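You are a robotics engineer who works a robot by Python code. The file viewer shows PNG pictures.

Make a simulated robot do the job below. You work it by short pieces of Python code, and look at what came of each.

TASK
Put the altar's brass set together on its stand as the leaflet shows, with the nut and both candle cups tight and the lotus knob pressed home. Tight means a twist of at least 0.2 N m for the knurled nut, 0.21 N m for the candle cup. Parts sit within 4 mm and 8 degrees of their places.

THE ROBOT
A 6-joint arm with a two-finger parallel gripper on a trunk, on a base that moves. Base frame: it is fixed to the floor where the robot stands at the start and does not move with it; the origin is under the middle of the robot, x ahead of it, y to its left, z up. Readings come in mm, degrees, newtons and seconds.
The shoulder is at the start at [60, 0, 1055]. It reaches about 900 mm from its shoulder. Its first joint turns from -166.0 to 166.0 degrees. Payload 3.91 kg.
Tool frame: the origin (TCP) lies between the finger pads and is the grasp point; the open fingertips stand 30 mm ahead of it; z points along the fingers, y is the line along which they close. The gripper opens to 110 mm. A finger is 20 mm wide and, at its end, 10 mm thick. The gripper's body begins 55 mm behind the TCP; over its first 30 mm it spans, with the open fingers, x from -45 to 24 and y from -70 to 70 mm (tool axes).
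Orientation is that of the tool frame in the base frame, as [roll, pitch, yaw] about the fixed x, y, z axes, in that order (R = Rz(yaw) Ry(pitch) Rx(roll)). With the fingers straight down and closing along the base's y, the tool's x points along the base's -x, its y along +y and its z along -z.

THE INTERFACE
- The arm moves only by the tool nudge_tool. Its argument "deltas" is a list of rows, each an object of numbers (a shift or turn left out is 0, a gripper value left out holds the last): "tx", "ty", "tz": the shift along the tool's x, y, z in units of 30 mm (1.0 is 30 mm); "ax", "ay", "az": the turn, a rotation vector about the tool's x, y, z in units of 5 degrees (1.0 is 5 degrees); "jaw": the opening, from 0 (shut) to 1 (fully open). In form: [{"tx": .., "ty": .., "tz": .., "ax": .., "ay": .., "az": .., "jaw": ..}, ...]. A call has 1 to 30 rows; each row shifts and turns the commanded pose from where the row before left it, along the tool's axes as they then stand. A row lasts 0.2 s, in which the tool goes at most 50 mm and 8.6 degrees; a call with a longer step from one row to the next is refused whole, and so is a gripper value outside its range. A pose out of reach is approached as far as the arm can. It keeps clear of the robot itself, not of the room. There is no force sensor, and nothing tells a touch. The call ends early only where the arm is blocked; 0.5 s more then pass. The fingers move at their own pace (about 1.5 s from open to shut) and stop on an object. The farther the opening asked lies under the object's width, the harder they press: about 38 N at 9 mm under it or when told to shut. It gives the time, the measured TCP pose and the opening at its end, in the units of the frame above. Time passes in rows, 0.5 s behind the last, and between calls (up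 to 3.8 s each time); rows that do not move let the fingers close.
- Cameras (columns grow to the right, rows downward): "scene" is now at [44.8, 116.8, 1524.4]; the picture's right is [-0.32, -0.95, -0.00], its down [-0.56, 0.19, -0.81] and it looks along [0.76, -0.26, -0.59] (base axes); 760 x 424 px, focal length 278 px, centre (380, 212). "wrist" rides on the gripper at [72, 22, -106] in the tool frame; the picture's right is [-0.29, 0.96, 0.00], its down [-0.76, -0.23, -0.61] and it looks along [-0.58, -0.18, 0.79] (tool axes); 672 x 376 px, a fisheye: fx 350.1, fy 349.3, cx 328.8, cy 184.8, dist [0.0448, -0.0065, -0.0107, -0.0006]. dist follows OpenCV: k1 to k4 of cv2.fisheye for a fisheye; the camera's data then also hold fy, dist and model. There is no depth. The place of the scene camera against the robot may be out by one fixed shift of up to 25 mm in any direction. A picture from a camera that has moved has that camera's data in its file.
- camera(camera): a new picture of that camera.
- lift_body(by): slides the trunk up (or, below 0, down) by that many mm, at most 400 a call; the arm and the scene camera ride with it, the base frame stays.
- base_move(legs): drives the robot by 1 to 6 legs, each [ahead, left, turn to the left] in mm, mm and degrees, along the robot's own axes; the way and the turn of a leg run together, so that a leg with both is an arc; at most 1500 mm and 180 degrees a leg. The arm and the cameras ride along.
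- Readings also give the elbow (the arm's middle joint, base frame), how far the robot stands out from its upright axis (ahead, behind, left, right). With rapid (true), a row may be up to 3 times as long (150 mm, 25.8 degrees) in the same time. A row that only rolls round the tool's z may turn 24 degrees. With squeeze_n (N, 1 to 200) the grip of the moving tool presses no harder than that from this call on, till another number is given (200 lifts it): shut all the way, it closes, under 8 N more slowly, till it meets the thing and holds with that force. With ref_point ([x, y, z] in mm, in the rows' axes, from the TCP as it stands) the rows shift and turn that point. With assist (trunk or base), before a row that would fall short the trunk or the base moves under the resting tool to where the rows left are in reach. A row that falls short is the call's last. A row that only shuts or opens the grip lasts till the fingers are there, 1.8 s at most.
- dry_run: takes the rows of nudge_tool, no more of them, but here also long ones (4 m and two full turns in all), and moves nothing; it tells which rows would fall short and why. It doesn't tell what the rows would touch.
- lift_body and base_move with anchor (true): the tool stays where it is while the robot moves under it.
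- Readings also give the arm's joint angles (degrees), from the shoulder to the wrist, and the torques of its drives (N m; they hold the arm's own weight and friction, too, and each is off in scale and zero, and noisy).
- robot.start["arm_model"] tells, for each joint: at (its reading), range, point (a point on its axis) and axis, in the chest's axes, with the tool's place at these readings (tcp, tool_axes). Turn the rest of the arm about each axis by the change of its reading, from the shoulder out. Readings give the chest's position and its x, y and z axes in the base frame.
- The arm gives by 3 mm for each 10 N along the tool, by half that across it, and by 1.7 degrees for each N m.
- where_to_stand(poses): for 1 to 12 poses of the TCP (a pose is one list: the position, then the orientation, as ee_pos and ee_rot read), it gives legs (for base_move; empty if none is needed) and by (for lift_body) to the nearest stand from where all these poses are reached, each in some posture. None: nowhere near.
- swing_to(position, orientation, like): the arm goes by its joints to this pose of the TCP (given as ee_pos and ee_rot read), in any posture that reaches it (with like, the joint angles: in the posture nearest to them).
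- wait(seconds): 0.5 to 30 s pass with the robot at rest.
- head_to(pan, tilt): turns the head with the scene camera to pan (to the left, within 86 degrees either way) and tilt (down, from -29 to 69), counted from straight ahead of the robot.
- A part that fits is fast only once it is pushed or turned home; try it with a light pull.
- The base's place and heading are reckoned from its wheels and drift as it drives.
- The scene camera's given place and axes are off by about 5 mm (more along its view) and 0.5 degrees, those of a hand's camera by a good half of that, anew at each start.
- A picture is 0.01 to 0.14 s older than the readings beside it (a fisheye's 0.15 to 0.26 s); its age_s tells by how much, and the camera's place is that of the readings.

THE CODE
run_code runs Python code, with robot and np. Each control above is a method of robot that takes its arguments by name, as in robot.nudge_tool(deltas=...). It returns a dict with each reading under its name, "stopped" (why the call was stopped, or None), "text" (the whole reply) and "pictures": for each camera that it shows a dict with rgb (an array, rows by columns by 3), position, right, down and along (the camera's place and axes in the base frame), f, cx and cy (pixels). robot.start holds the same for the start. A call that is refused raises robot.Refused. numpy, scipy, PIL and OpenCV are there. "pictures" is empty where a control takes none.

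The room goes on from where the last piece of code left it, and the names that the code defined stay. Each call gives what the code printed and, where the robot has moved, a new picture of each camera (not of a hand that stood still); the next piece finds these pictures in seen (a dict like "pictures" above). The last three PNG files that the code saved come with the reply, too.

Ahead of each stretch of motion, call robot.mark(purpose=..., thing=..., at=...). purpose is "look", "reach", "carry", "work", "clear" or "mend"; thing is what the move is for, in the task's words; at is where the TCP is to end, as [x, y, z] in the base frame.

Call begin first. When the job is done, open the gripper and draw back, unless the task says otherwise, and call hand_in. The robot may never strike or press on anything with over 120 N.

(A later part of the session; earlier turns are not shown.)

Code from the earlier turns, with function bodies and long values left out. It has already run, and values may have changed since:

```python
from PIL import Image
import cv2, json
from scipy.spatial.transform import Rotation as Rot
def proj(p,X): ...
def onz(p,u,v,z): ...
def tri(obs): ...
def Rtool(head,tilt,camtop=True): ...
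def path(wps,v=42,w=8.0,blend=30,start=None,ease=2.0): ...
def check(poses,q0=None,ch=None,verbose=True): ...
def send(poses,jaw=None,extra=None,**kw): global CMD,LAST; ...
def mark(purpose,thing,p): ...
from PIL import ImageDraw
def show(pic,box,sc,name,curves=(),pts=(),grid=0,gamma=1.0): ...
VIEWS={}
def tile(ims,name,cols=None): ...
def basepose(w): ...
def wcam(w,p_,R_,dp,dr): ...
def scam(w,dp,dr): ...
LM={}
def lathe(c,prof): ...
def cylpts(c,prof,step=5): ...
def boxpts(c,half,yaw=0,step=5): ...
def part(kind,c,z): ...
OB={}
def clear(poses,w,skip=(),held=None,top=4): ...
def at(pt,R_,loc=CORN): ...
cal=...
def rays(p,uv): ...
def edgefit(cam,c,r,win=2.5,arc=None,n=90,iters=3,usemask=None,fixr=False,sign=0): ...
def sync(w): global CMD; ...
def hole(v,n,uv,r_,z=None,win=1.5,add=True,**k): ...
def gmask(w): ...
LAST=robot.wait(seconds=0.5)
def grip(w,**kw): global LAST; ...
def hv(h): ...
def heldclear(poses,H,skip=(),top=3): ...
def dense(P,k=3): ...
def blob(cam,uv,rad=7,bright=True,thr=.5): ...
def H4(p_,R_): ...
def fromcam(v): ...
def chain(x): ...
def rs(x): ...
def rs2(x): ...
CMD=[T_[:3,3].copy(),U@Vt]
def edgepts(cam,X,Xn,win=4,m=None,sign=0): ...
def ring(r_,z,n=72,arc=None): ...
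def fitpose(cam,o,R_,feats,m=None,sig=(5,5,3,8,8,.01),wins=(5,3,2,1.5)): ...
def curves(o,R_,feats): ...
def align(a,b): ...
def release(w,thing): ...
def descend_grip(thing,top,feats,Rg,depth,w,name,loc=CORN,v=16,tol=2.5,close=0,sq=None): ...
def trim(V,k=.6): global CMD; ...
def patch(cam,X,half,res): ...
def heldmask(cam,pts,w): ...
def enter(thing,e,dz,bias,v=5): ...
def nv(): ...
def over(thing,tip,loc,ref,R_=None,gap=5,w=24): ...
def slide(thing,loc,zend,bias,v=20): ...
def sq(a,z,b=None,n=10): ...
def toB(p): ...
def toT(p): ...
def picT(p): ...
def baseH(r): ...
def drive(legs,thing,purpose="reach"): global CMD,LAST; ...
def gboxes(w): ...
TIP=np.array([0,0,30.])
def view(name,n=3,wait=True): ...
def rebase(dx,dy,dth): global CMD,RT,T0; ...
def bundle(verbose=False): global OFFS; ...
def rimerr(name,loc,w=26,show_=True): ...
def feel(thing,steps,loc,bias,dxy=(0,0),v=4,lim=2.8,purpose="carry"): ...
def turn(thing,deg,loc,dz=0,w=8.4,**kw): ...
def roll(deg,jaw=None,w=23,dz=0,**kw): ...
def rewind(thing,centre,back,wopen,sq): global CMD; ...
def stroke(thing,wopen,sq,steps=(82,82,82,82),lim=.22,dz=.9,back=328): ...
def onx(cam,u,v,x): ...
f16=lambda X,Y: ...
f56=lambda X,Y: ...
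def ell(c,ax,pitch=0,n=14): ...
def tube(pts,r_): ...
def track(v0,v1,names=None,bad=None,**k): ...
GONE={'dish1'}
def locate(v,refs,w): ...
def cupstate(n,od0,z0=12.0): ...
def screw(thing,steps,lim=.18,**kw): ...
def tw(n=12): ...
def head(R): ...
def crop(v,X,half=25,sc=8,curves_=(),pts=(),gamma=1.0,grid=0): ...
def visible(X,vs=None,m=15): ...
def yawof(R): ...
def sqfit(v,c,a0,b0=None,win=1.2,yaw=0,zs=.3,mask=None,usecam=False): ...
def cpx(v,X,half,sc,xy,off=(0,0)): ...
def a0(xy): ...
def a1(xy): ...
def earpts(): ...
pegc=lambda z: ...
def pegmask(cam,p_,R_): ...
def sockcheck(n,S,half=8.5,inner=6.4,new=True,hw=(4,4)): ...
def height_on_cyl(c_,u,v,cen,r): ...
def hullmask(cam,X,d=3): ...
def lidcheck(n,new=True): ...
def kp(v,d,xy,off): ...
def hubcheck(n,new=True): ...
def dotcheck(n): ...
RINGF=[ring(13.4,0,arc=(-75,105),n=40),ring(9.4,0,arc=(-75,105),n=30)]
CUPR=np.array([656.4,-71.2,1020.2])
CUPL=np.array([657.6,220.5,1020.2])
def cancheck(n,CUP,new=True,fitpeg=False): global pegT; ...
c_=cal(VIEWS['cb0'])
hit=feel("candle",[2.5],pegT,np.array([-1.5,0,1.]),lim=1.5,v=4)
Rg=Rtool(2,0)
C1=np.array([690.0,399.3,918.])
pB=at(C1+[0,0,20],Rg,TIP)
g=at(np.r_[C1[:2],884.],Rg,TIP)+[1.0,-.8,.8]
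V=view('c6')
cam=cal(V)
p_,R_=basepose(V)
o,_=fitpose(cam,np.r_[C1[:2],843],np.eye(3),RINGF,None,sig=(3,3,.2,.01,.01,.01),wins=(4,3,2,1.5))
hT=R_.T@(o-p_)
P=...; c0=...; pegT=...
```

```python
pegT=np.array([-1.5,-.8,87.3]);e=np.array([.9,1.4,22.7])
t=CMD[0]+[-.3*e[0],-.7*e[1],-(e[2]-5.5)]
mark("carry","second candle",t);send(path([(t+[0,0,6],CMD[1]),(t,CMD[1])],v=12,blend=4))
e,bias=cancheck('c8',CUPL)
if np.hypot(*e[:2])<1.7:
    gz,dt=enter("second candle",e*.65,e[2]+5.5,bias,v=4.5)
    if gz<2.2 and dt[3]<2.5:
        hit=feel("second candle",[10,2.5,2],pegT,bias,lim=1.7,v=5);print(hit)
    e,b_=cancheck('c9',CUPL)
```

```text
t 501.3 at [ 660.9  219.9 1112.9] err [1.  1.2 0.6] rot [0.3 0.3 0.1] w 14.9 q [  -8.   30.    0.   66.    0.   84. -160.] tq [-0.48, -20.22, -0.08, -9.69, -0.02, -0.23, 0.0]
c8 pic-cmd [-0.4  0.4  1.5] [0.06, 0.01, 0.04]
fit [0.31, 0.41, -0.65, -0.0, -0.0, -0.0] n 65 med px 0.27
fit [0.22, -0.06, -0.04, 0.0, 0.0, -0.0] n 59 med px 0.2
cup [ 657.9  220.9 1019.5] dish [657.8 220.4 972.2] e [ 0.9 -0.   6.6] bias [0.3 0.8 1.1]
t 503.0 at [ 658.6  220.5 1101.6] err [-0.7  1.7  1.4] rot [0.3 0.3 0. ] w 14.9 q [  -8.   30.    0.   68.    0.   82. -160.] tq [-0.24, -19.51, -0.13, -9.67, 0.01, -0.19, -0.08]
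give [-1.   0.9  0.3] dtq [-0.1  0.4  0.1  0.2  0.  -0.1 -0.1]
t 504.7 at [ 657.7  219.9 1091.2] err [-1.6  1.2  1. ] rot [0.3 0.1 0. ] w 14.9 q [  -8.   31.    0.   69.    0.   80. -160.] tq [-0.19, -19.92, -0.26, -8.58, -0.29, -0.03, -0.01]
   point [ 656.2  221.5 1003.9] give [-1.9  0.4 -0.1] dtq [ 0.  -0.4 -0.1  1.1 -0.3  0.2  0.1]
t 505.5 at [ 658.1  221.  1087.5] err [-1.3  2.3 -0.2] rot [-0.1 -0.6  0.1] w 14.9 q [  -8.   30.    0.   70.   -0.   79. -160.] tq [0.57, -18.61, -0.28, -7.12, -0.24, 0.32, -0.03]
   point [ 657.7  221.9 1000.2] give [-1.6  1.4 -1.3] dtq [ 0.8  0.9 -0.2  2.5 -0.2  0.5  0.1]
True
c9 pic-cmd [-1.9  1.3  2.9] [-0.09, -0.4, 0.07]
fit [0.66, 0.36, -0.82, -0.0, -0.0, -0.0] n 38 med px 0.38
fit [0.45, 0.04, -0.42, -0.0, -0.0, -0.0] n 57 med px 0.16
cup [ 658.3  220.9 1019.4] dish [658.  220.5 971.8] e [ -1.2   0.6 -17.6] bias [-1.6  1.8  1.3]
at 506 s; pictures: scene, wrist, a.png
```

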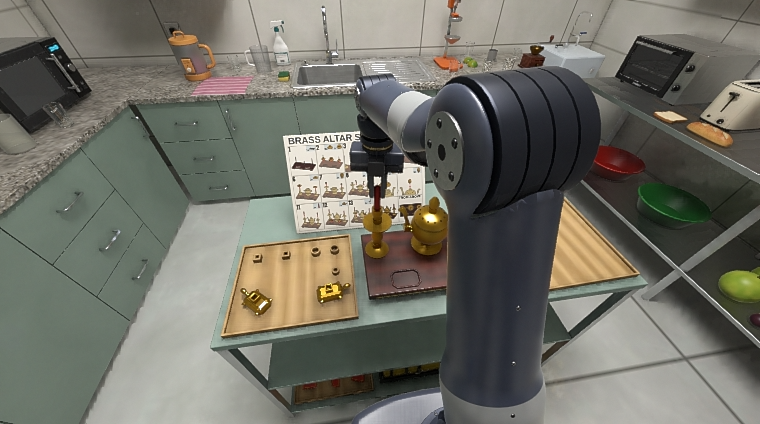

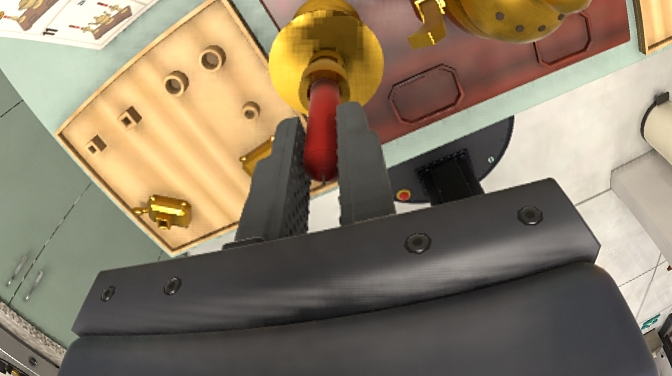

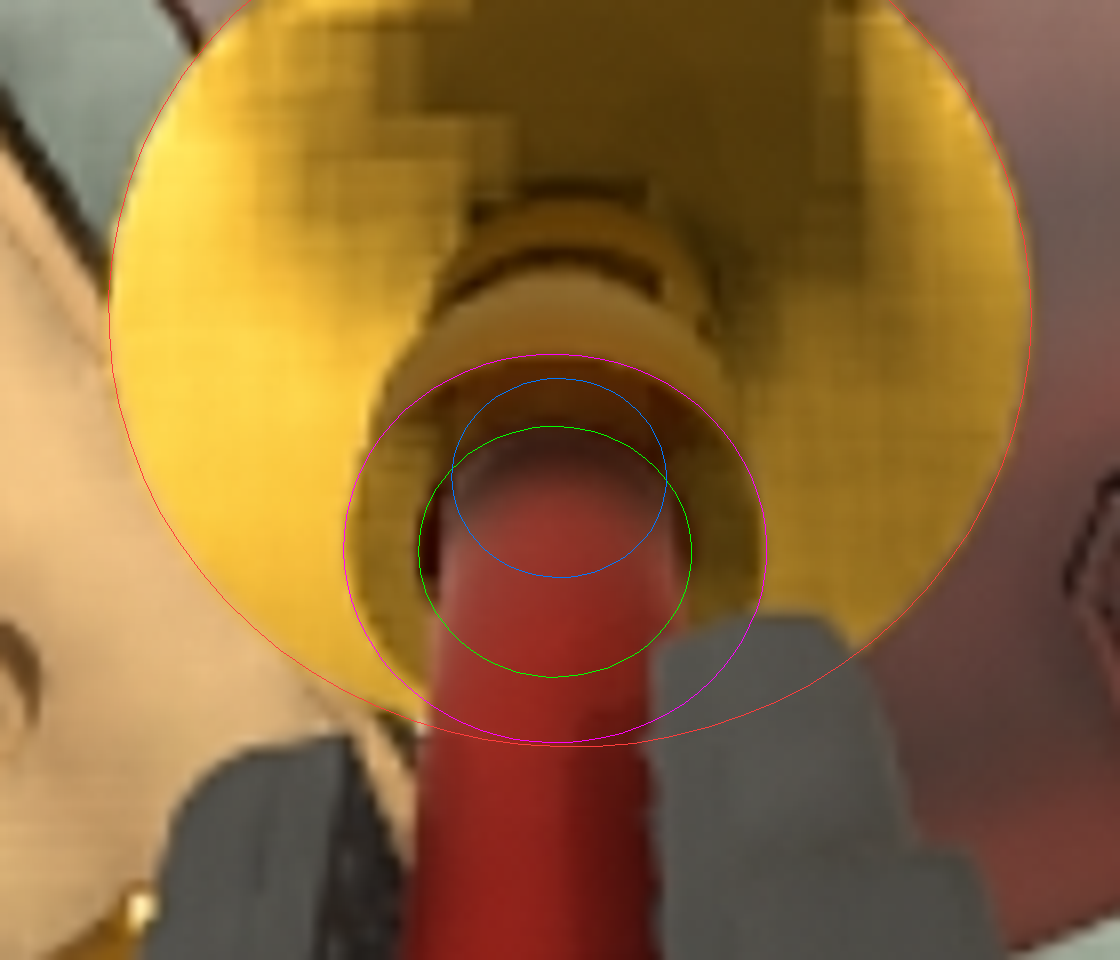

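```python
OB['canL']=part('candle',CUPL[:2],1003.2)
RL=np.array([552,160,857.]);RR=np.array([552,-10,857.])
for X in (RL,RR,LM['tur2'],LM['tur1']): print(X,sorted(visible(X,m=30),key=lambda a:a[1])[:14])
def ortho(v,c,z,half=50,sc=6,grid=10,usecam=False,polys=()):
    cam=cal(VIEWS[v]);n=int(2*half*sc);g=(np.arange(n)+.5)/sc-half
    A,L=np.meshgrid(c[0]-g,c[1]-g,indexing='ij');uv=proj(cam,np.stack([A.ravel(),L.ravel(),np.full(n*n,z)],1))
    im=cv2.remap(cam['rgb'],uv[:,0].reshape(n,n).astype(np.float32),uv[:,1].reshape(n,n).astype(np.float32),cv2.INTER_CUBIC)
    im=Image.fromarray(im);d=ImageDraw.Draw(im);f=lambda a,l:((c[1]-l+half)*sc,(c[0]-a+half)*sc)
    for a in np.arange(np.ceil((c[0]-half)/grid)*grid,c[0]+half,grid):
        d.text((2,f(a,0)[1]-5),str(int(a)),fill=(0,255,255))
        for l in np.arange(np.ceil((c[1]-half)/grid)*grid,c[1]+half,grid):
            x,y=f(a,l);d.ellipse([x-1,y-1,x+1,y+1],fill=(0,255,255))
    for l in np.arange(np.ceil((c[1]-half)/grid)*grid,c[1]+half,grid): d.text((f(0,l)[0]-8,2),str(int(l)),fill=(0,255,255))
    for i,P_ in enumerate(polys):
        Q=np.array([onz(cam,*u,z) for u in proj(cam,np.array(P_))]);d.line([f(q[0],q[1]) for q in Q],fill=[(255,0,255),(0,255,0),(0,120,255),(255,60,60)][i%4])
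    d.text((4,n-14),v+' cam '+str(np.round(cam['position']).astype(int)),fill=(255,255,255));return im
tile([ortho(v,RL,857) for v in ['ca3','ca5','c9']]+[ortho(v,RR,857) for v in ['l3','e4','k4']],'a.png',3)
```

```text
[552. 160. 857.] [('k0', 273), ('v1', 297), ('bowl4', 297), ('R', 307), ('c1', 307), ('n3', 309), ('bowl3', 311), ('n2', 315), ('bowl2', 323), ('ca5', 329), ('ca6', 329), ('O', 331), ('ca4', 335), ('c0', 337)]
[552. -10. 857.] [('n3', 278), ('n5', 282), ('n5b', 282), ('v2', 282), ('n6', 283), ('n7', 283), ('n8', 283), ('v3', 283), ('n2', 284), ('e5', 303), ('e6', 304), ('l5', 311), ('l4', 313), ('e4', 324)]
[550.  362.2 864.4] [('k0', 217), ('ca0', 227), ('J', 268), ('n0', 333), ('d6', 333), ('ca8', 355), ('ca9', 355), ('ca10', 356), ('ca7', 357), ('d5', 364), ('G', 369), ('v4', 372), ('I', 373), ('H', 380)]
[550.1 542.2 865.9] [('e1', 223), ('e2', 224), ('f1', 237), ('f2', 239), ('e0', 262), ('f0', 271), ('k1', 282), ('k2', 282), ('k0', 305), ('d6', 452), ('ca8', 456), ('ca9', 456), ('ca10', 456), ('ca7', 457)]
at 506 s; pictures: a.png
```

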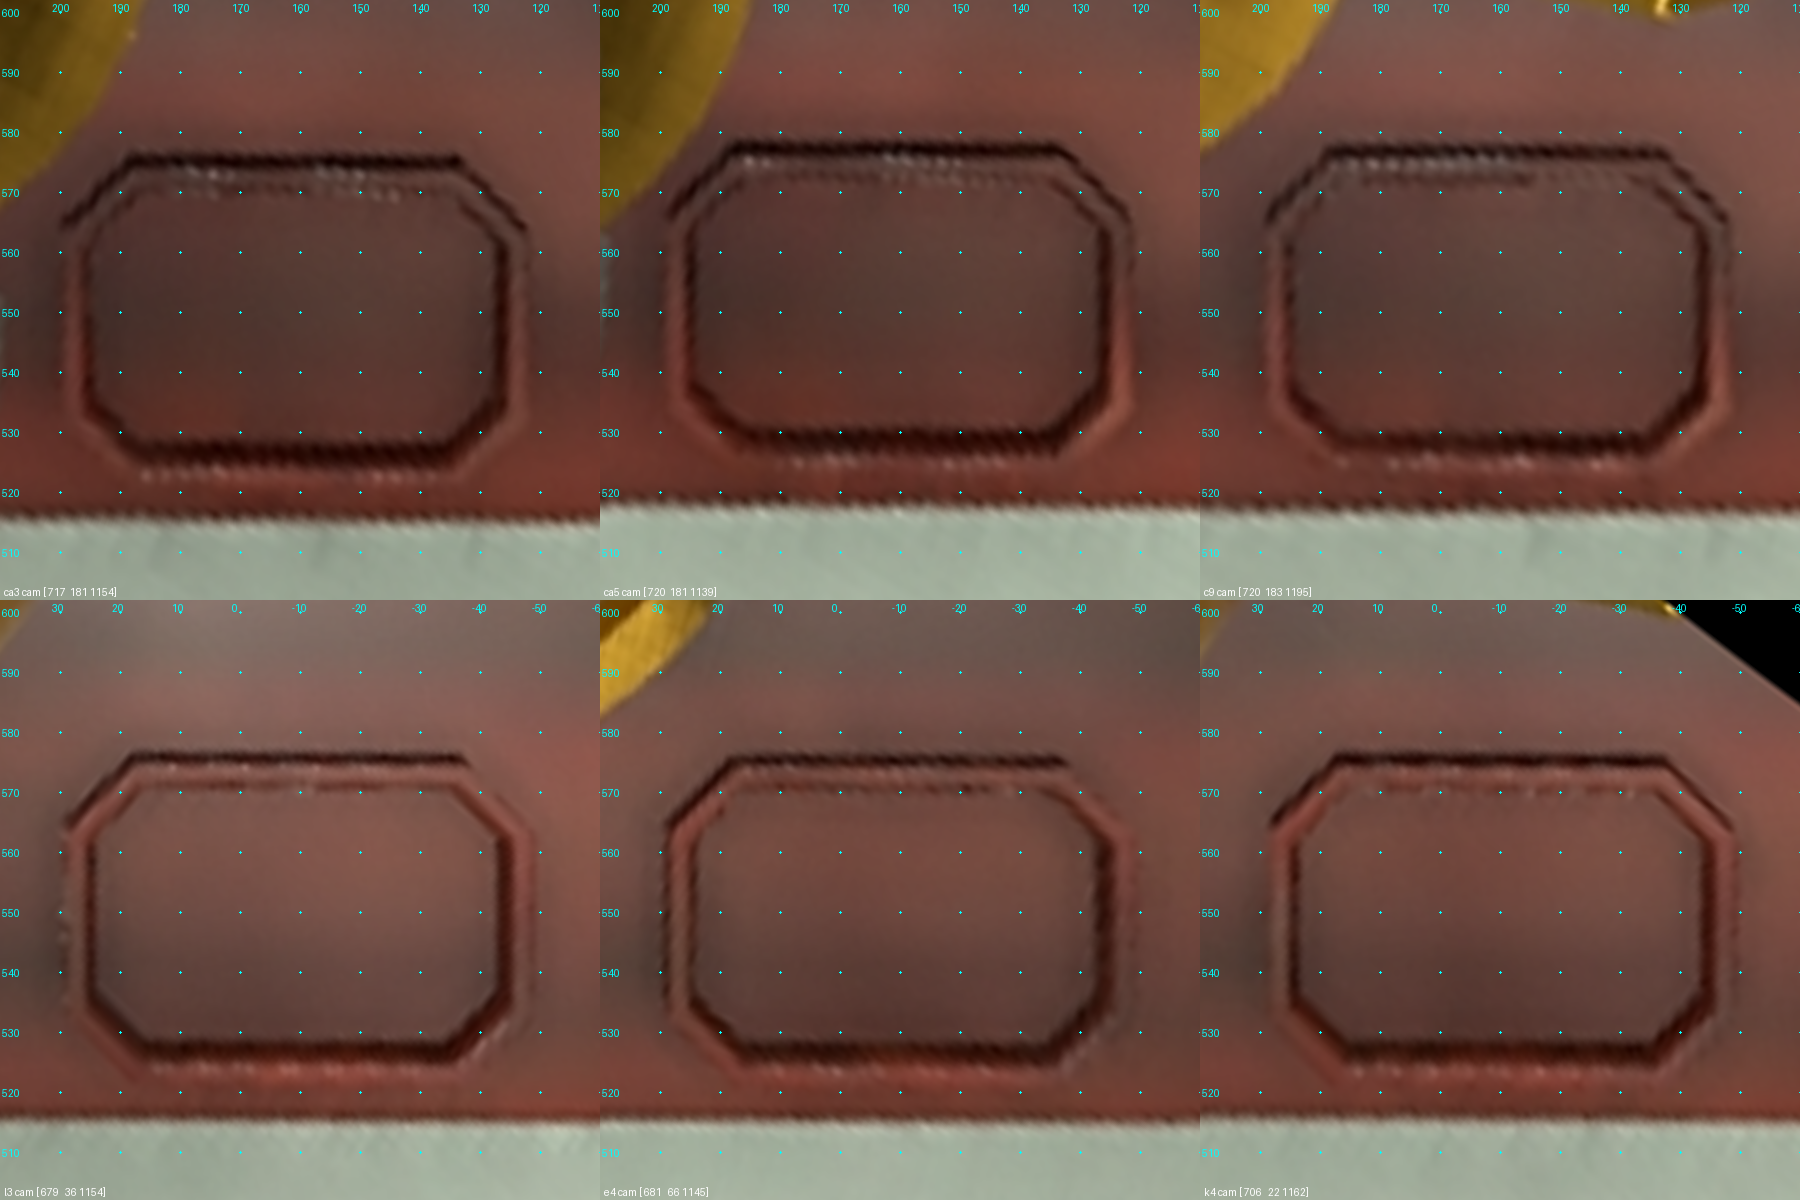

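```python
T2=LM['tur2'];T1=LM['tur1']
tile([crop(v,T2-[0,10,20],75,4) for v in ['k0','ca0','J']]+[crop(v,T1-[0,0,20],75,4) for v in ['e1','f2','f0']],'a.png',3)
tile([ortho(v,T2-[0,10,0],836,half=60,sc=5) for v in ['k0','ca8','J']]+[ortho(v,T1+[8,8,0],836,half=60,sc=5) for v in ['e1','f2','k1']],'b.png',3)
```

```text
at 506 s; pictures: a.png, b.png
```

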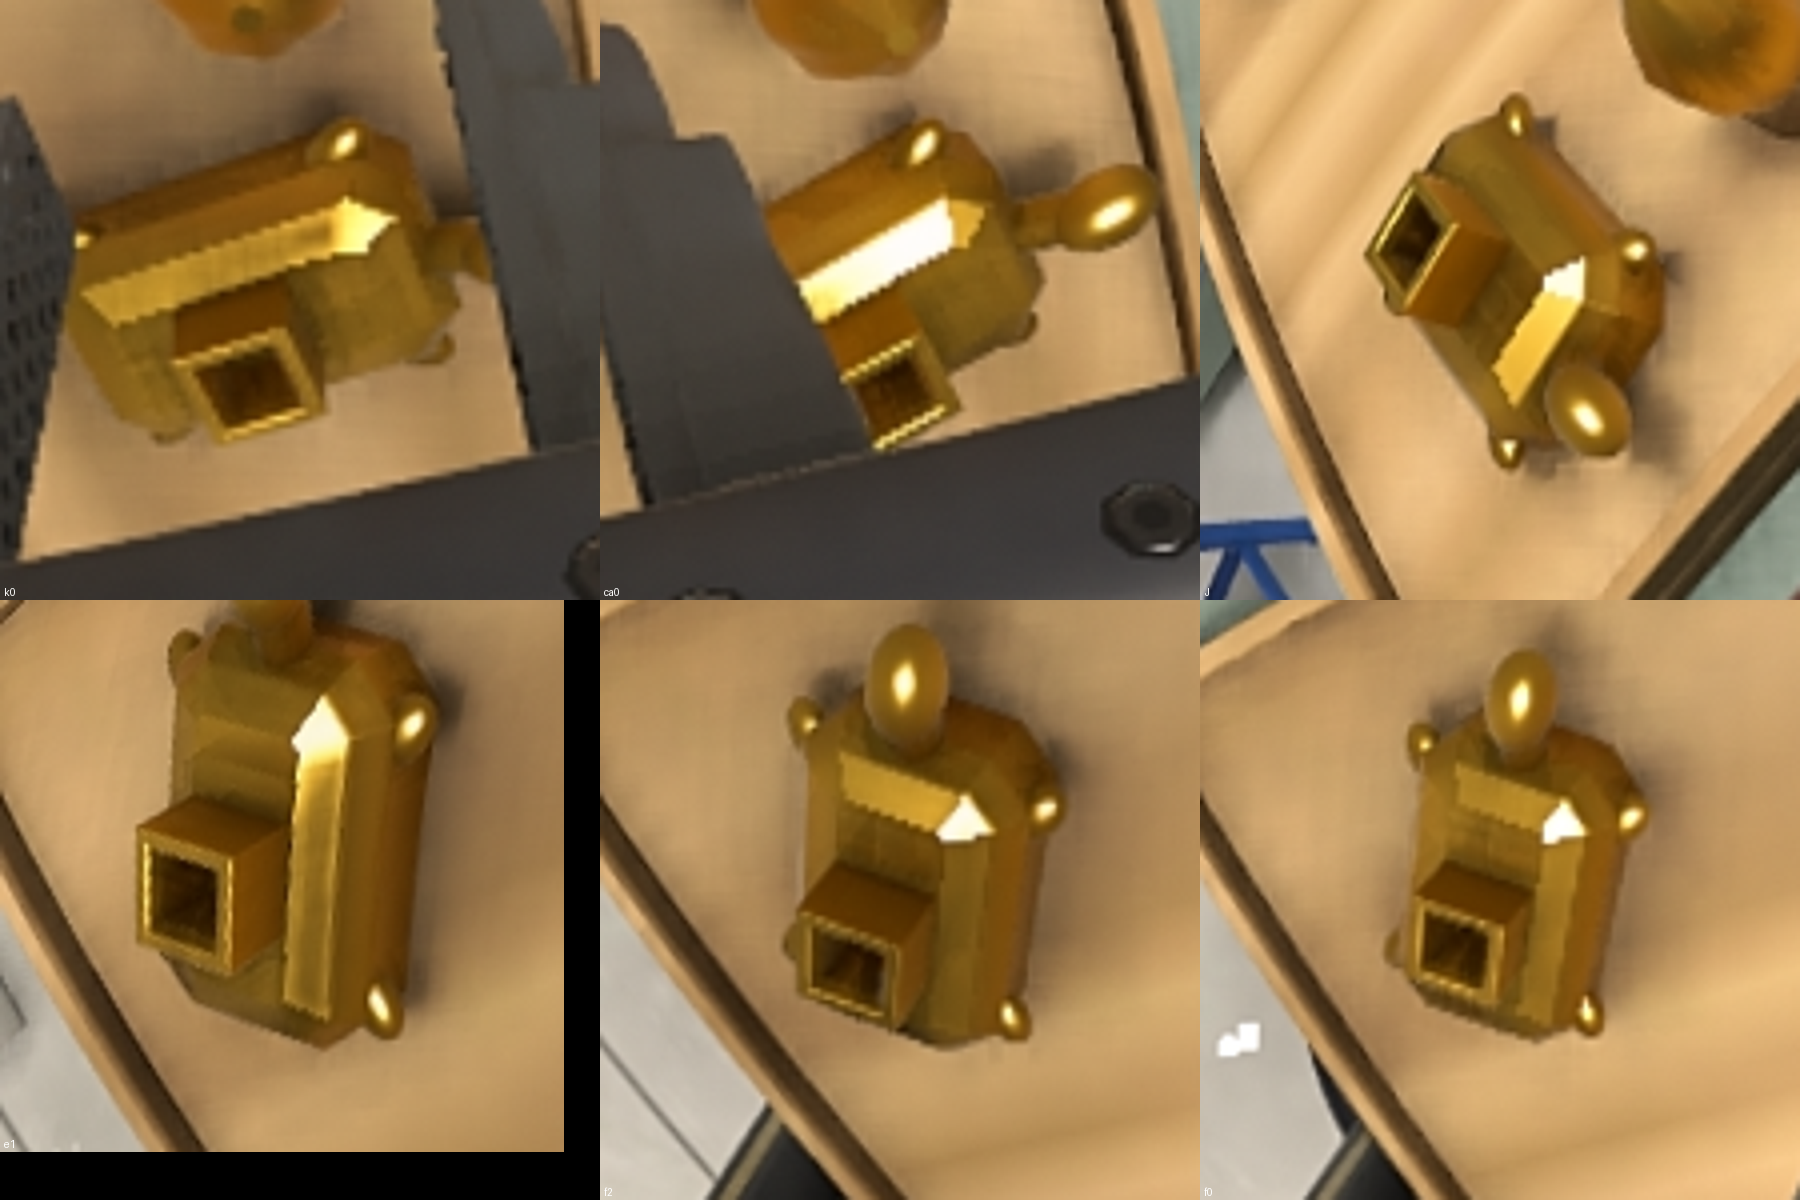

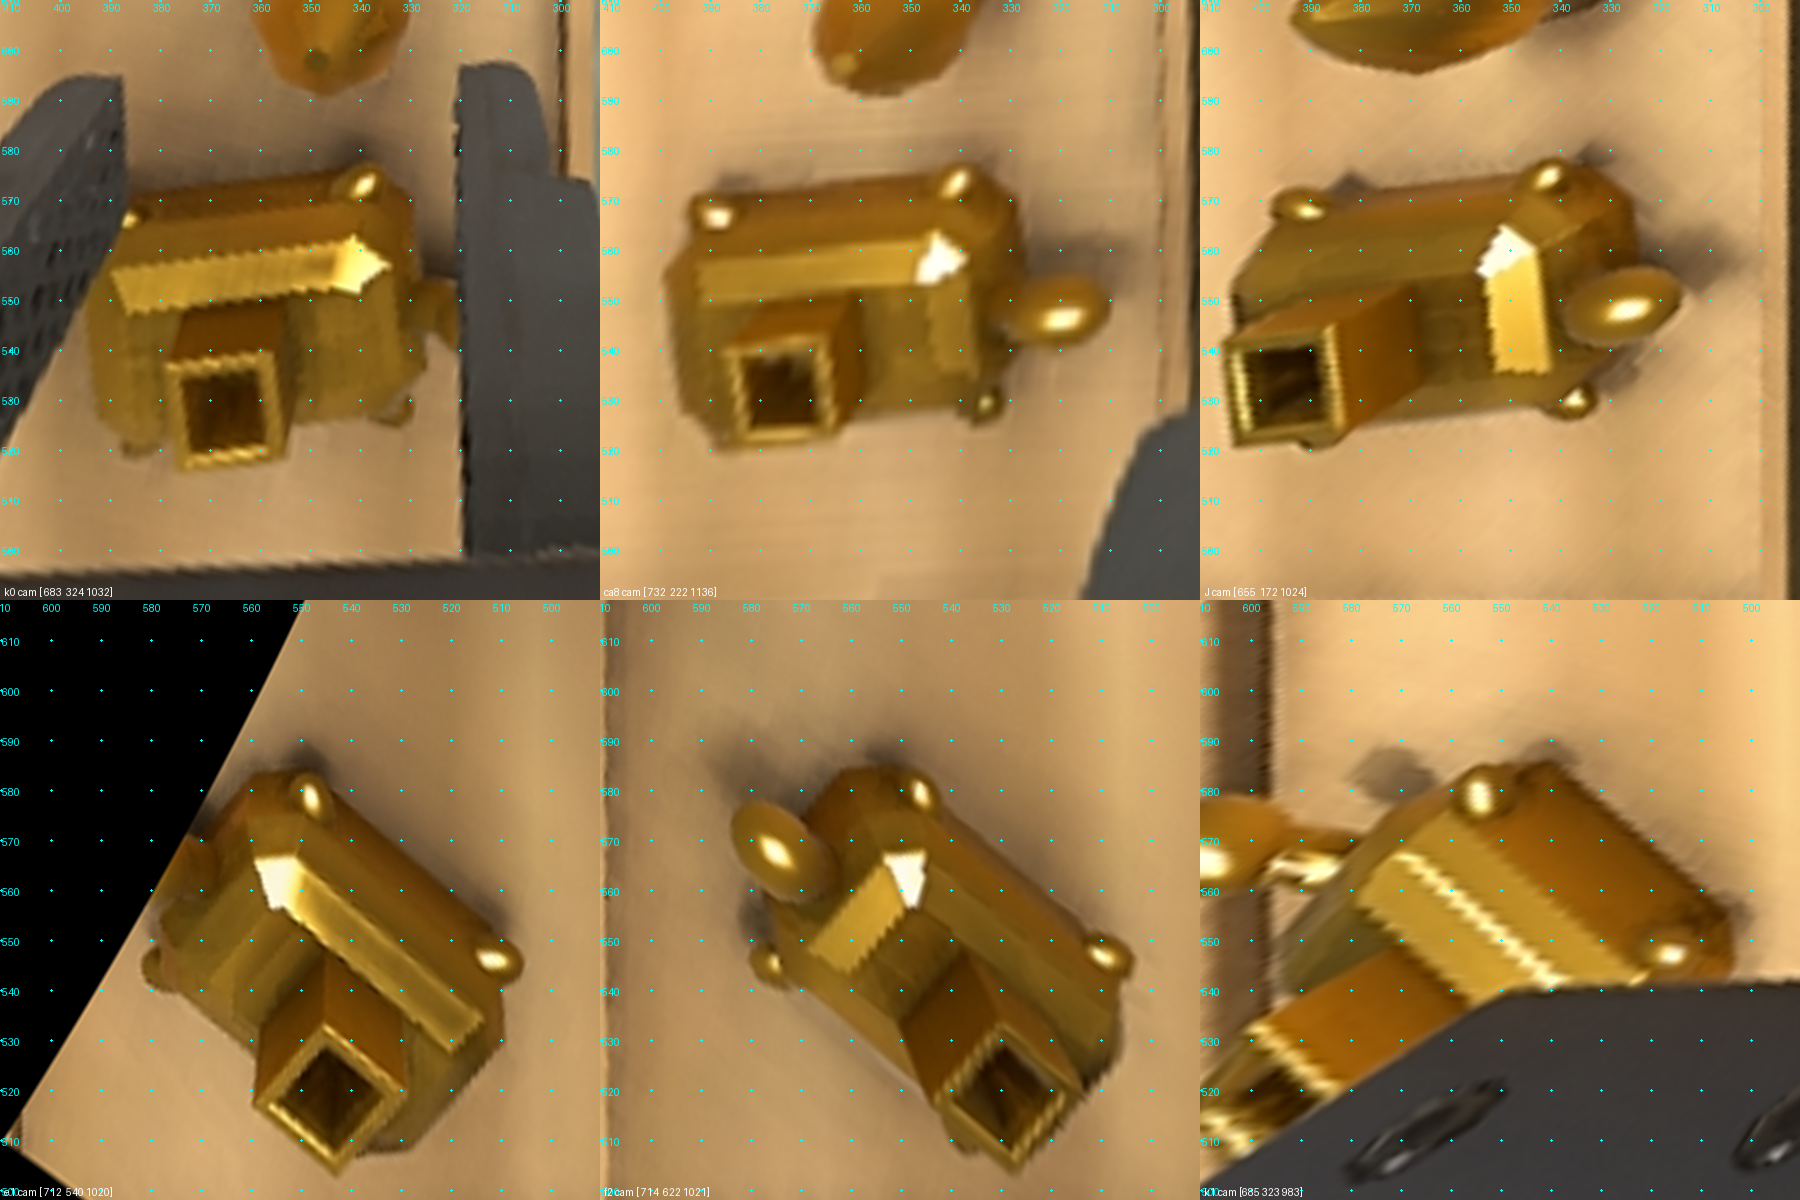

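```python
def octo(hx,hy,c,z,n=8):
    Vx=np.array([[hx,hy-c],[hx-c,hy],[-hx+c,hy],[-hx,hy-c],[-hx,-hy+c],[-hx+c,-hy],[hx-c,-hy],[hx,-hy+c]],float);X=[];N=[]
    for i in range(8):
        a,b=Vx[i],Vx[(i+1)%8];L=np.linalg.norm(b-a);t=(b-a)/L;k=max(3,int(L/3))
        for s in np.linspace(.12,.88,k): X.append(np.r_[a+(b-a)*s,z]);N.append([t[1],-t[0],0])
    X=np.array(X);N=np.array(N);return X,X+.3*N,np.cross([0,0,1.],N)
def Rz(d): return Rot.from_euler('z',d,degrees=True).as_matrix()
res2=[sqfit(v,T2,9.2,win=2.5,yaw=5,zs=.05) for v in ['k0','J','ca8','n0']]
res1=[sqfit(v,T1-[0,0,1.5],9.2,win=2.5,yaw=48,zs=.05) for v in ['e1','f1','f2','e0','f0']]
def tri_sq(vs,res): return tri([(cal(VIEWS[v]),)+tuple(proj(cal(VIEWS[v]),r[0])[0]) for v,r in zip(vs,res)])
print(tri_sq(['k0','J','ca8','n0'],res2),tri_sq(['e1','f1','f2','e0','f0'],res1))
def tcurves(c,yaw): return curves(np.r_[c[:2],828],Rz(yaw),[octo(33,21,9,0),octo(33,21,9,10),sq(9.2,c[2]-828),sq(9.2,22)])
tile([crop(v,T2-[0,10,20],75,4,tcurves(r[0],r[1]-90)) for v,r in zip(['k0','J','ca8'],res2)]+[crop(v,T1-[0,0,20],75,4,tcurves(r[0],r[1])) for v,r in zip(['e1','f1','f2'],res1)],'a.png',3)
```

```text
k0 [551.3 362.5 864.4] yaw 6.3 half 8.05 8.05 n 40 med 0.07
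J [549.3 362.6 864.4] yaw 4.3 half 8.41 8.41 n 40 med 0.24
ca8 [549.  360.6 864.4] yaw 9.5 half 8.74 8.74 n 40 med 0.31
n0 [550.5 363.5 864.4] yaw 7.7 half 7.90 7.90 n 40 med 0.14
e1 [550.3 541.6 864.4] yaw 50.0 half 9.54 9.54 n 35 med 0.11
f1 [550.6 541.5 864.4] yaw 48.4 half 9.46 9.46 n 36 med 0.27
f2 [550.8 541.6 864.4] yaw 47.9 half 9.29 9.29 n 36 med 0.35
e0 [549.9 542.7 864.4] yaw 47.5 half 8.98 8.98 n 40 med 0.34
f0 [550.5 543.3 864.4] yaw 49.5 half 8.01 8.01 n 39 med 0.10
(array([549.5, 362.1, 863.6]), array([1.2, 0.9, 1.5, 0.4])) (array([550.7, 542.2, 864.7]), array([0.6, 0.6, 0.6, 0.7, 1.1]))
at 506 s; pictures: a.png
```

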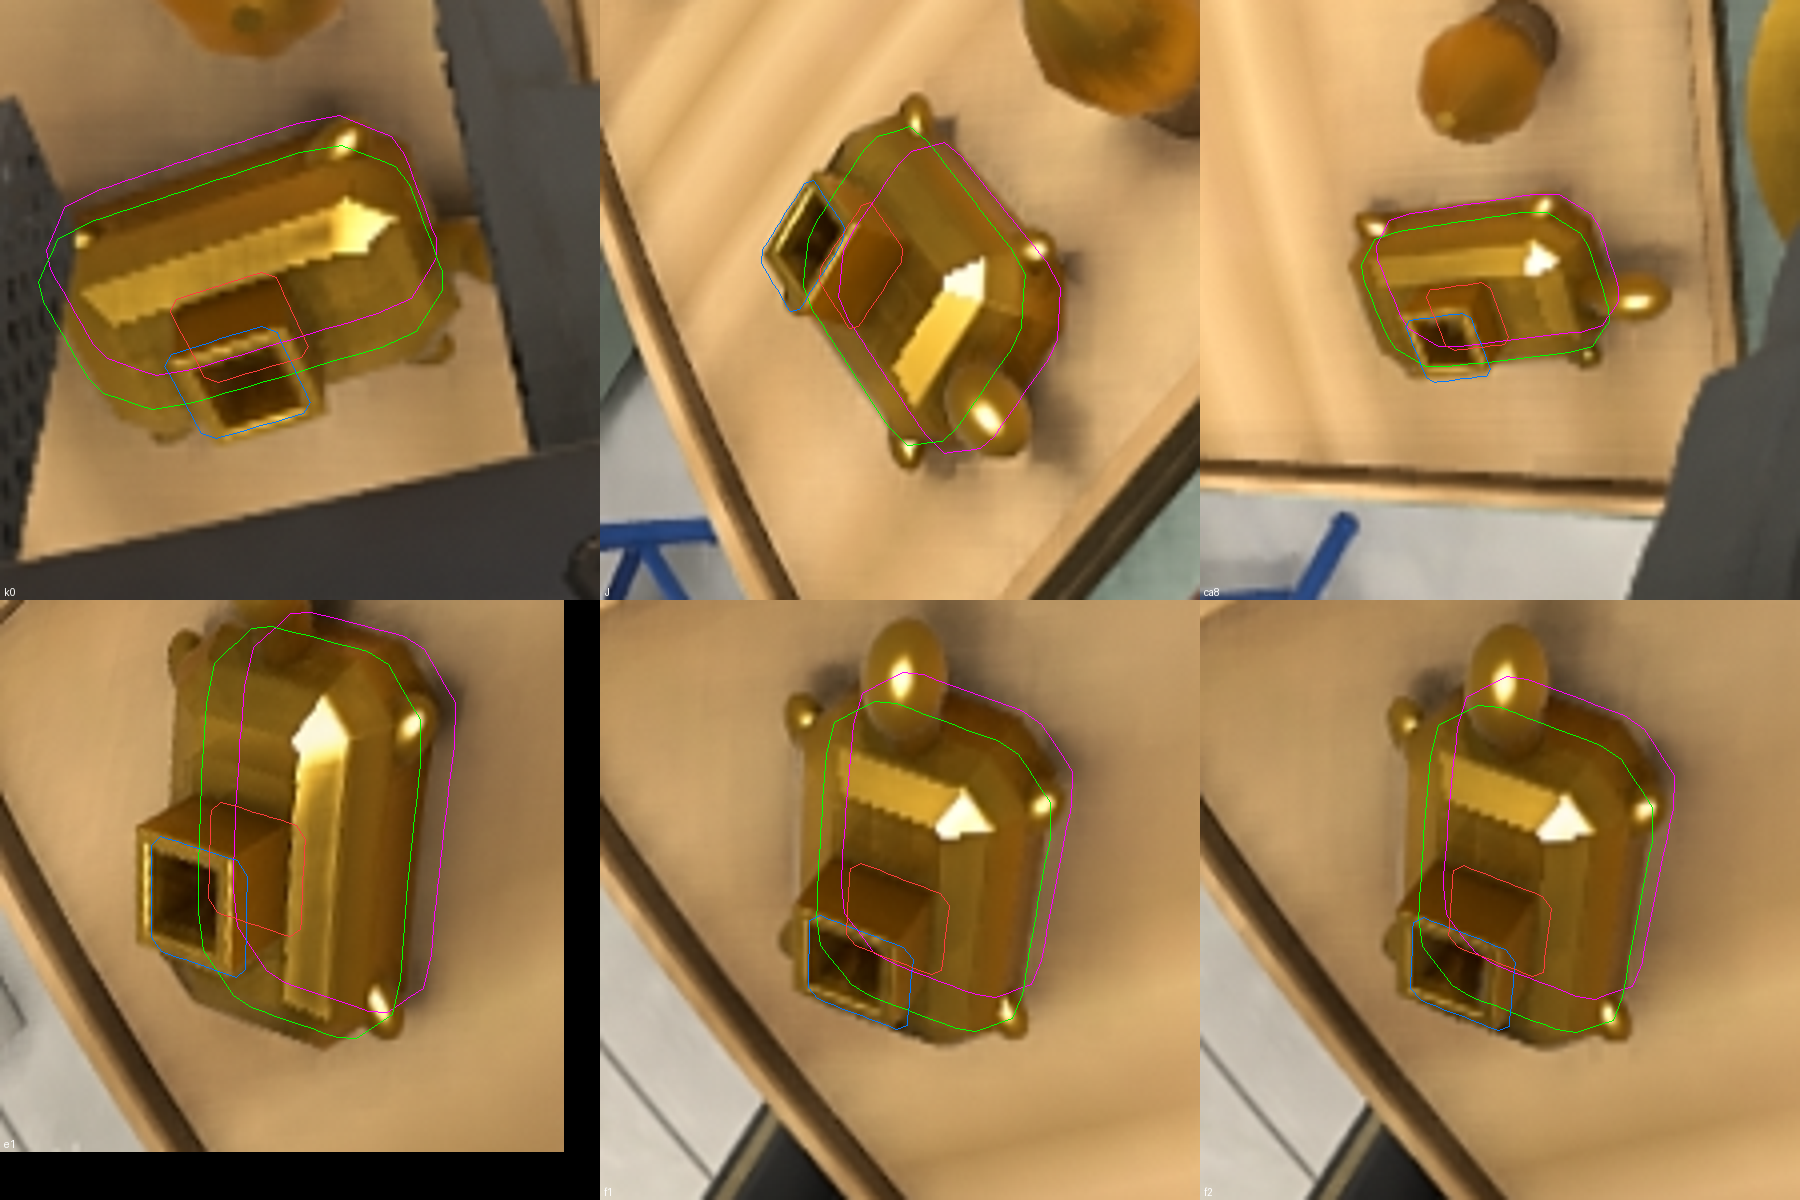

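```python
release(34,"second candle");HELD=None;c0=CMD[0].copy()
Rg=Rtool(185,0);T2=np.array([549.3,362.2,864.4]);pB=at(T2+[0,0,26],Rg,TIP)
P=path([(c0+[0,0,78],Rtool(340,0)),(np.array([590,320,1130.]),Rtool(270,0)),(pB+[0,0,95],Rtool(200,0)),(pB+[0,0,24],Rg),(pB,Rg)],v=42,w=17,blend=[20,45,35,12])
print(check(P),clear(P,34,[]));clear(P[3:],34,[])
mark("reach","turtle",pB);send(P,rapid=True)
V=view('t0');cam=cal(V);p_,R_=basepose(V)
tile([show(cam,(230,0,430,200),4.5,None,tcurves(T2,275),grid=20),ortho('t0',T2,864.4,half=22.5,sc=20,grid=5)],'a.png')
```

```text
grip 34.1 None [-2.5  0.6 -0.4] [-0.43, -18.89, -0.02, -9.77, -0.01, -0.05, -0.06]
rows 14 ik True margin [134.  82.  99.  58. 164.  24.  13.] maxstep [ 3.  4.  0.  4.  0.  7. 20.] end [-30.  36.   0.  94.   0.  49.  24.]
clear [('canL', (7.9, 'tip', 0)), ('tur2', (25.6, 'tip', 13)), ('cupL', (48.2, 'tip', 0)), ('dishL', (57.2, 'body', 13))]
True 7.9
clear [('tur2', (25.6, 'tip', 10)), ('canL', (36.6, 'tip', 0)), ('dishL', (57.2, 'body', 10)), ('tray', (62.4, 'tip', 10))]
t 510.2 at [548.5 362.8 920.3] err [-0.8  0.6 -0.1] rot [-0.2 -0.  -0.1] w 34.1 q [-30.  36.   0.  94.  -0.  50.  25.] tq [0.05, -19.46, -0.04, -6.21, 0.06, -0.06, -0.1]
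t0 pic-cmd [-2.2 -0.1  1.6] [-0.2, -0.06, -0.1]
at 511 s; pictures: scene, wrist, a.png
```

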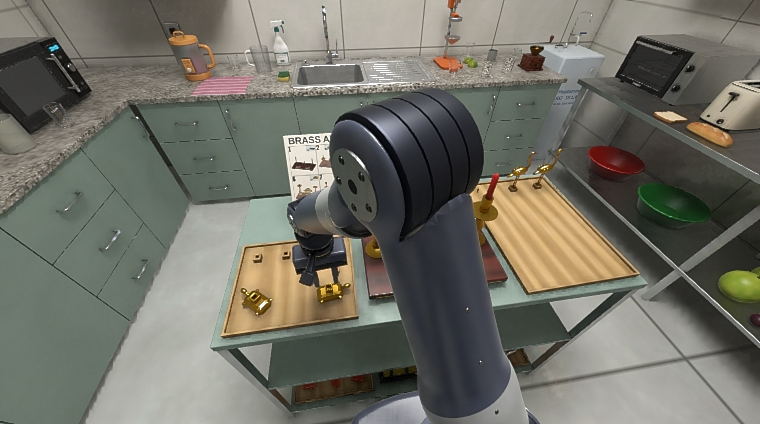

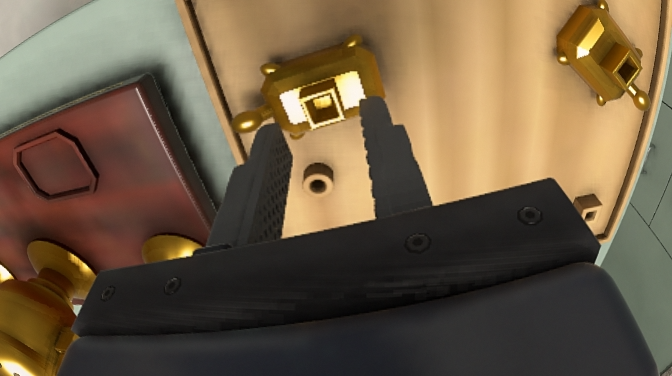

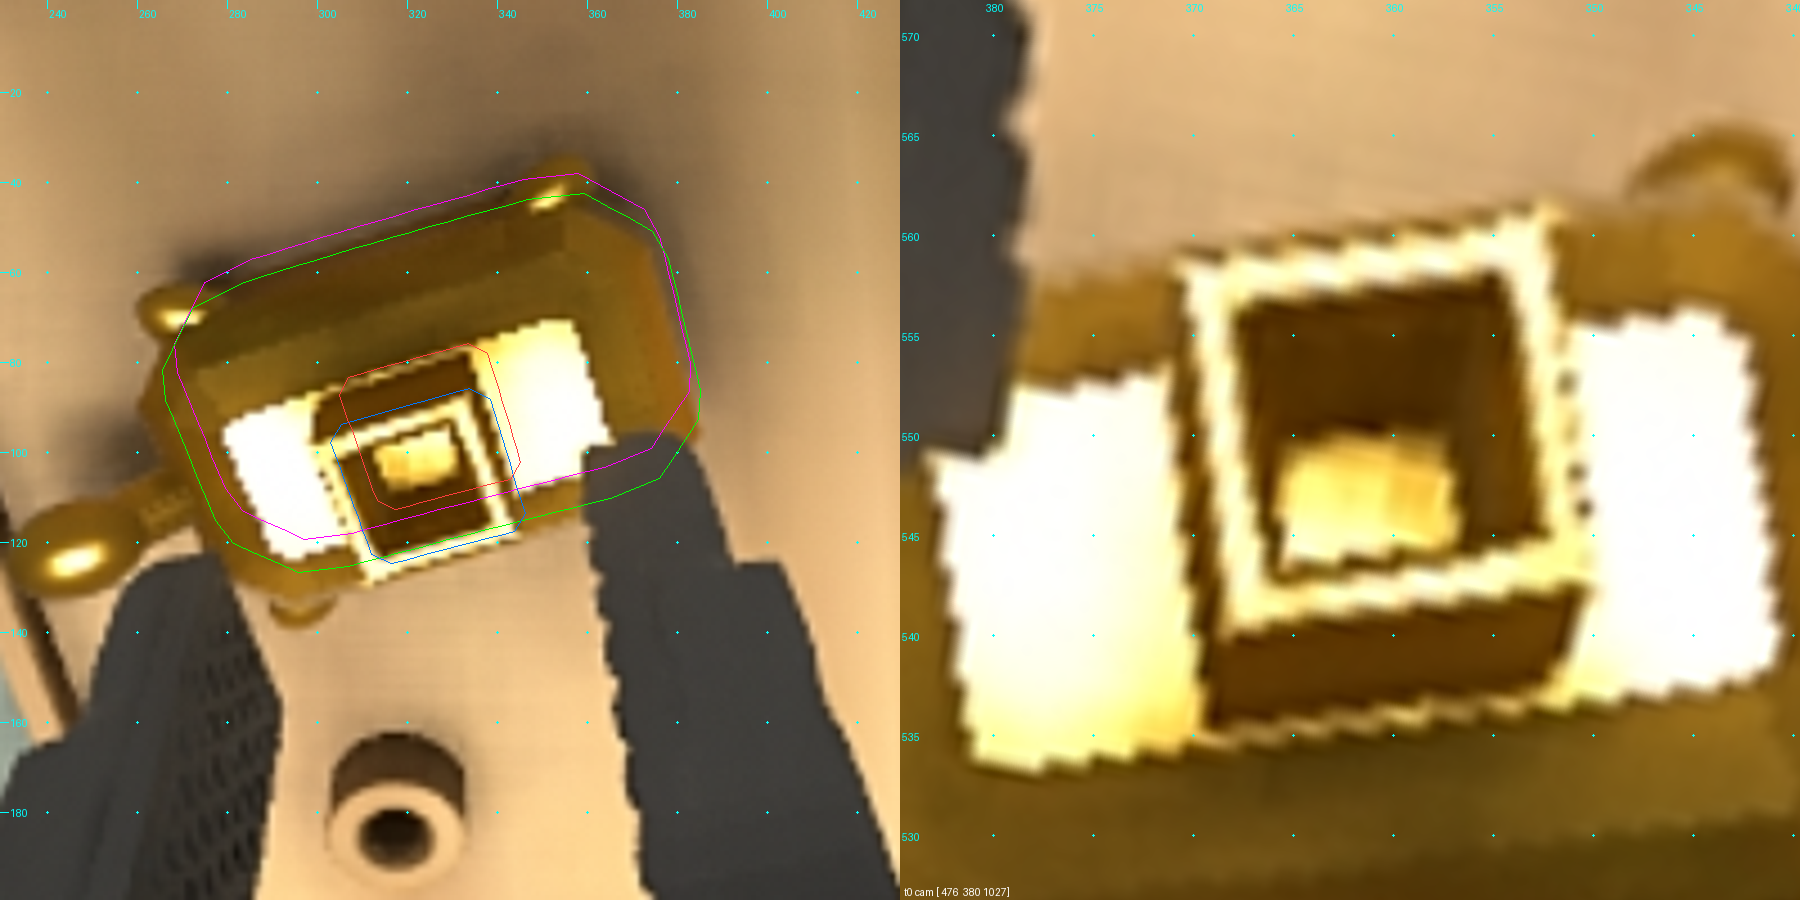

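```python
c,y,a,_=sqfit('t0',np.array([550.6,360.6,865.3]),6.9,win=1.5,yaw=7,zs=.05,sign=1)
T2=c.copy();Rg=Rtool(187,0)
g=at(T2-[0,0,11.3],Rg,TIP)+[1.0,-.5,0]
P=path([(g+[0,0,16],Rg),(g,Rg)],v=16,blend=8);assert check(P);clear(P,32,['tur2'])
mark("reach","turtle",g);send(P,jaw=32)
V=view('t1');cam=cal(V);p_,R_=basepose(V)
c,y,a,_=sqfit('t1',T2,6.9,win=2.5,yaw=7,zs=.05,sign=1);print('tube top in tool',R_.T@(c-p_),'hand heading',head(R_))
tile([show(cam,(230,20,430,220),4.5,None,tcurves(c,277),grid=20),ortho('t1',T2,865.3,half=22.5,sc=20,grid=5)],'a.png')
```

```text
t0 [550.  360.4 865.3] yaw 8.0 half 7.14 7.14 n 40 med 0.12
rows 5 ik True margin [134.  77.  99.  57. 164.  66. 148.] maxstep [0. 1. 0. 0. 0. 2. 1.] end [-29.  41.   0.  95.   0.  44.  22.]
clear [('tray', (26.0, 'tip', 4)), ('dishL', (54.4, 'body', 4)), ('stand', (71.9, 'tip', 4)), ('cupL', (79.7, 'body', 1))]
t 512.1 at [549.  359.3 885.1] err [-2.  -0.6  1.1] rot [-0.3 -0.  -0.2] w 31.9 q [-30.  40.   0.  95.  -0.  45.  23.] tq [-0.66, -19.38, -0.08, -6.45, -0.02, -0.07, -0.03]
t1 pic-cmd [-2.2  1.4  1. ] [-0.3, 0.09, -0.08]
t1 [548.5 360.5 865.3] yaw 7.7 half 7.12 7.12 n 40 med 0.20
tube top in tool [ 0.3  0.3 19.8] hand heading 186.87804146756753
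at 513 s; pictures: scene, wrist, a.png
```

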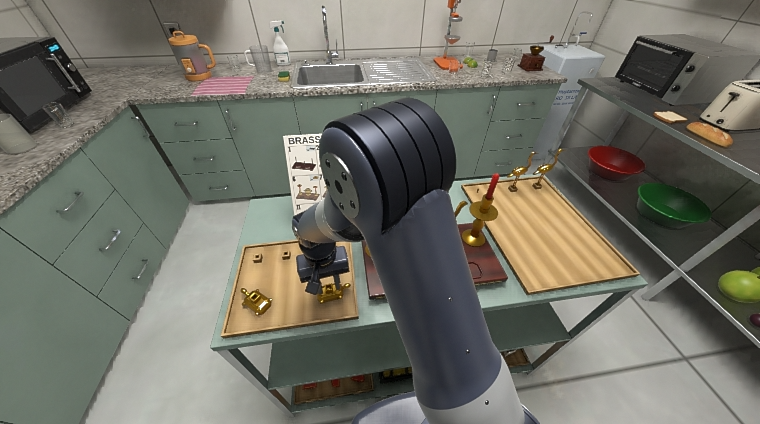

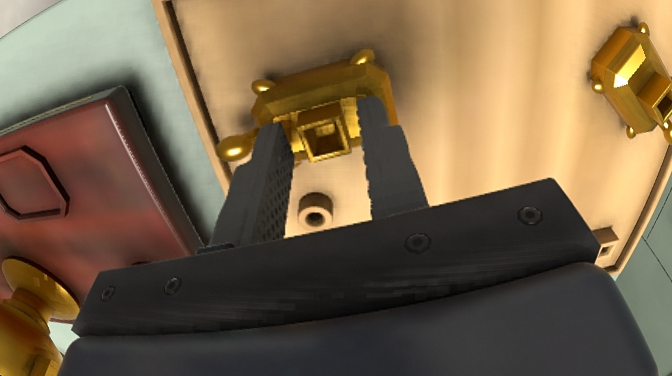

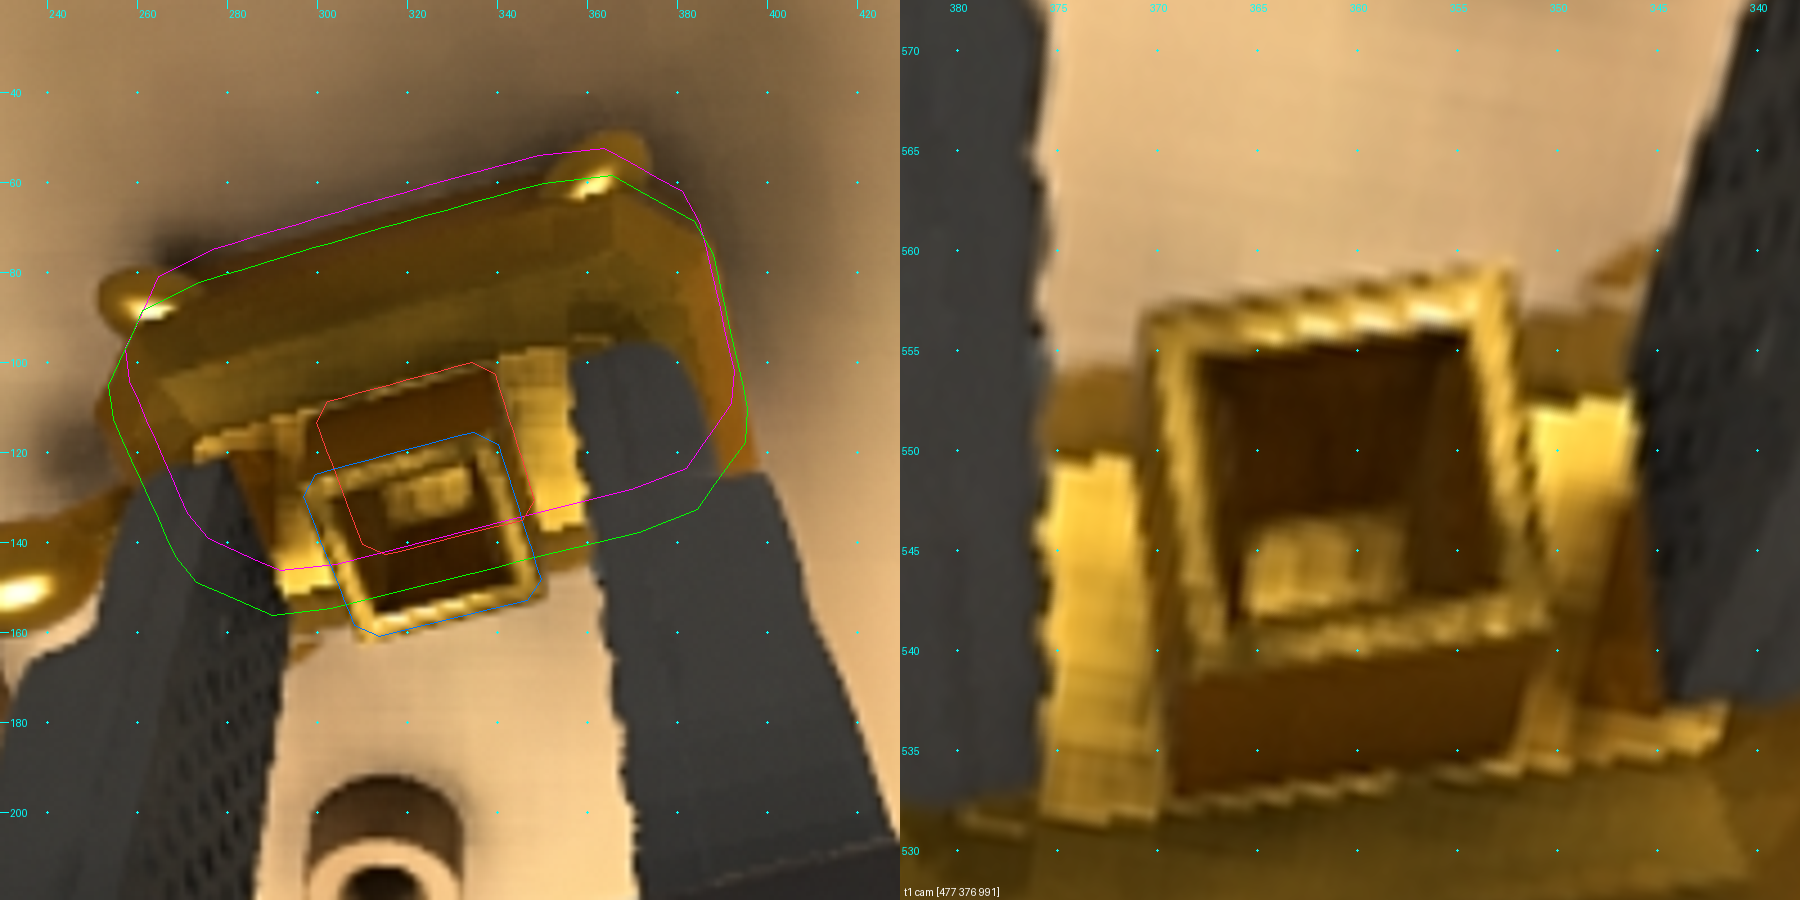

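```python
grip(0,squeeze_n=200)
V=view('t2');cam=cal(V);p_,R_=basepose(V)
c,y,a,_=sqfit('t2',c,7.1,win=2,yaw=7,zs=.05,sign=1,mask=gmask(17));tT=R_.T@(c-p_);print('tube top in tool',tT,'hand heading',head(R_))
def rimcurves(c,z=858.5): return curves(np.r_[c[:2],z],Rz(89.8),[octo(35.2,23,9.5,0),octo(38,25.8,11,0)])
RL=np.array([549.,160.3,858.5]);RR=np.array([548.5,-10.2,858.5])
tile([ortho(v,RL,858.5,polys=rimcurves(RL)) for v in ['t0','k0','ca5','bowl4','n2','f4']],'a.png',3)
```

```text
grip 18.7 None [-1.8 -0.7  0.7] [-0.52, -19.28, 0.2, -4.65, 0.26, 0.02, -0.09]
t2 pic-cmd [-2.2 -0.7  3. ] [0.09, 0.05, -0.15]
t2 [505.5 293.8 865.3] yaw 1.6 half 6.09 6.09 n 9 med 0.22
tube top in tool [ 51.  -59.7  20.5] hand heading 186.89801616467776
at 514 s; pictures: scene, wrist, a.png
```

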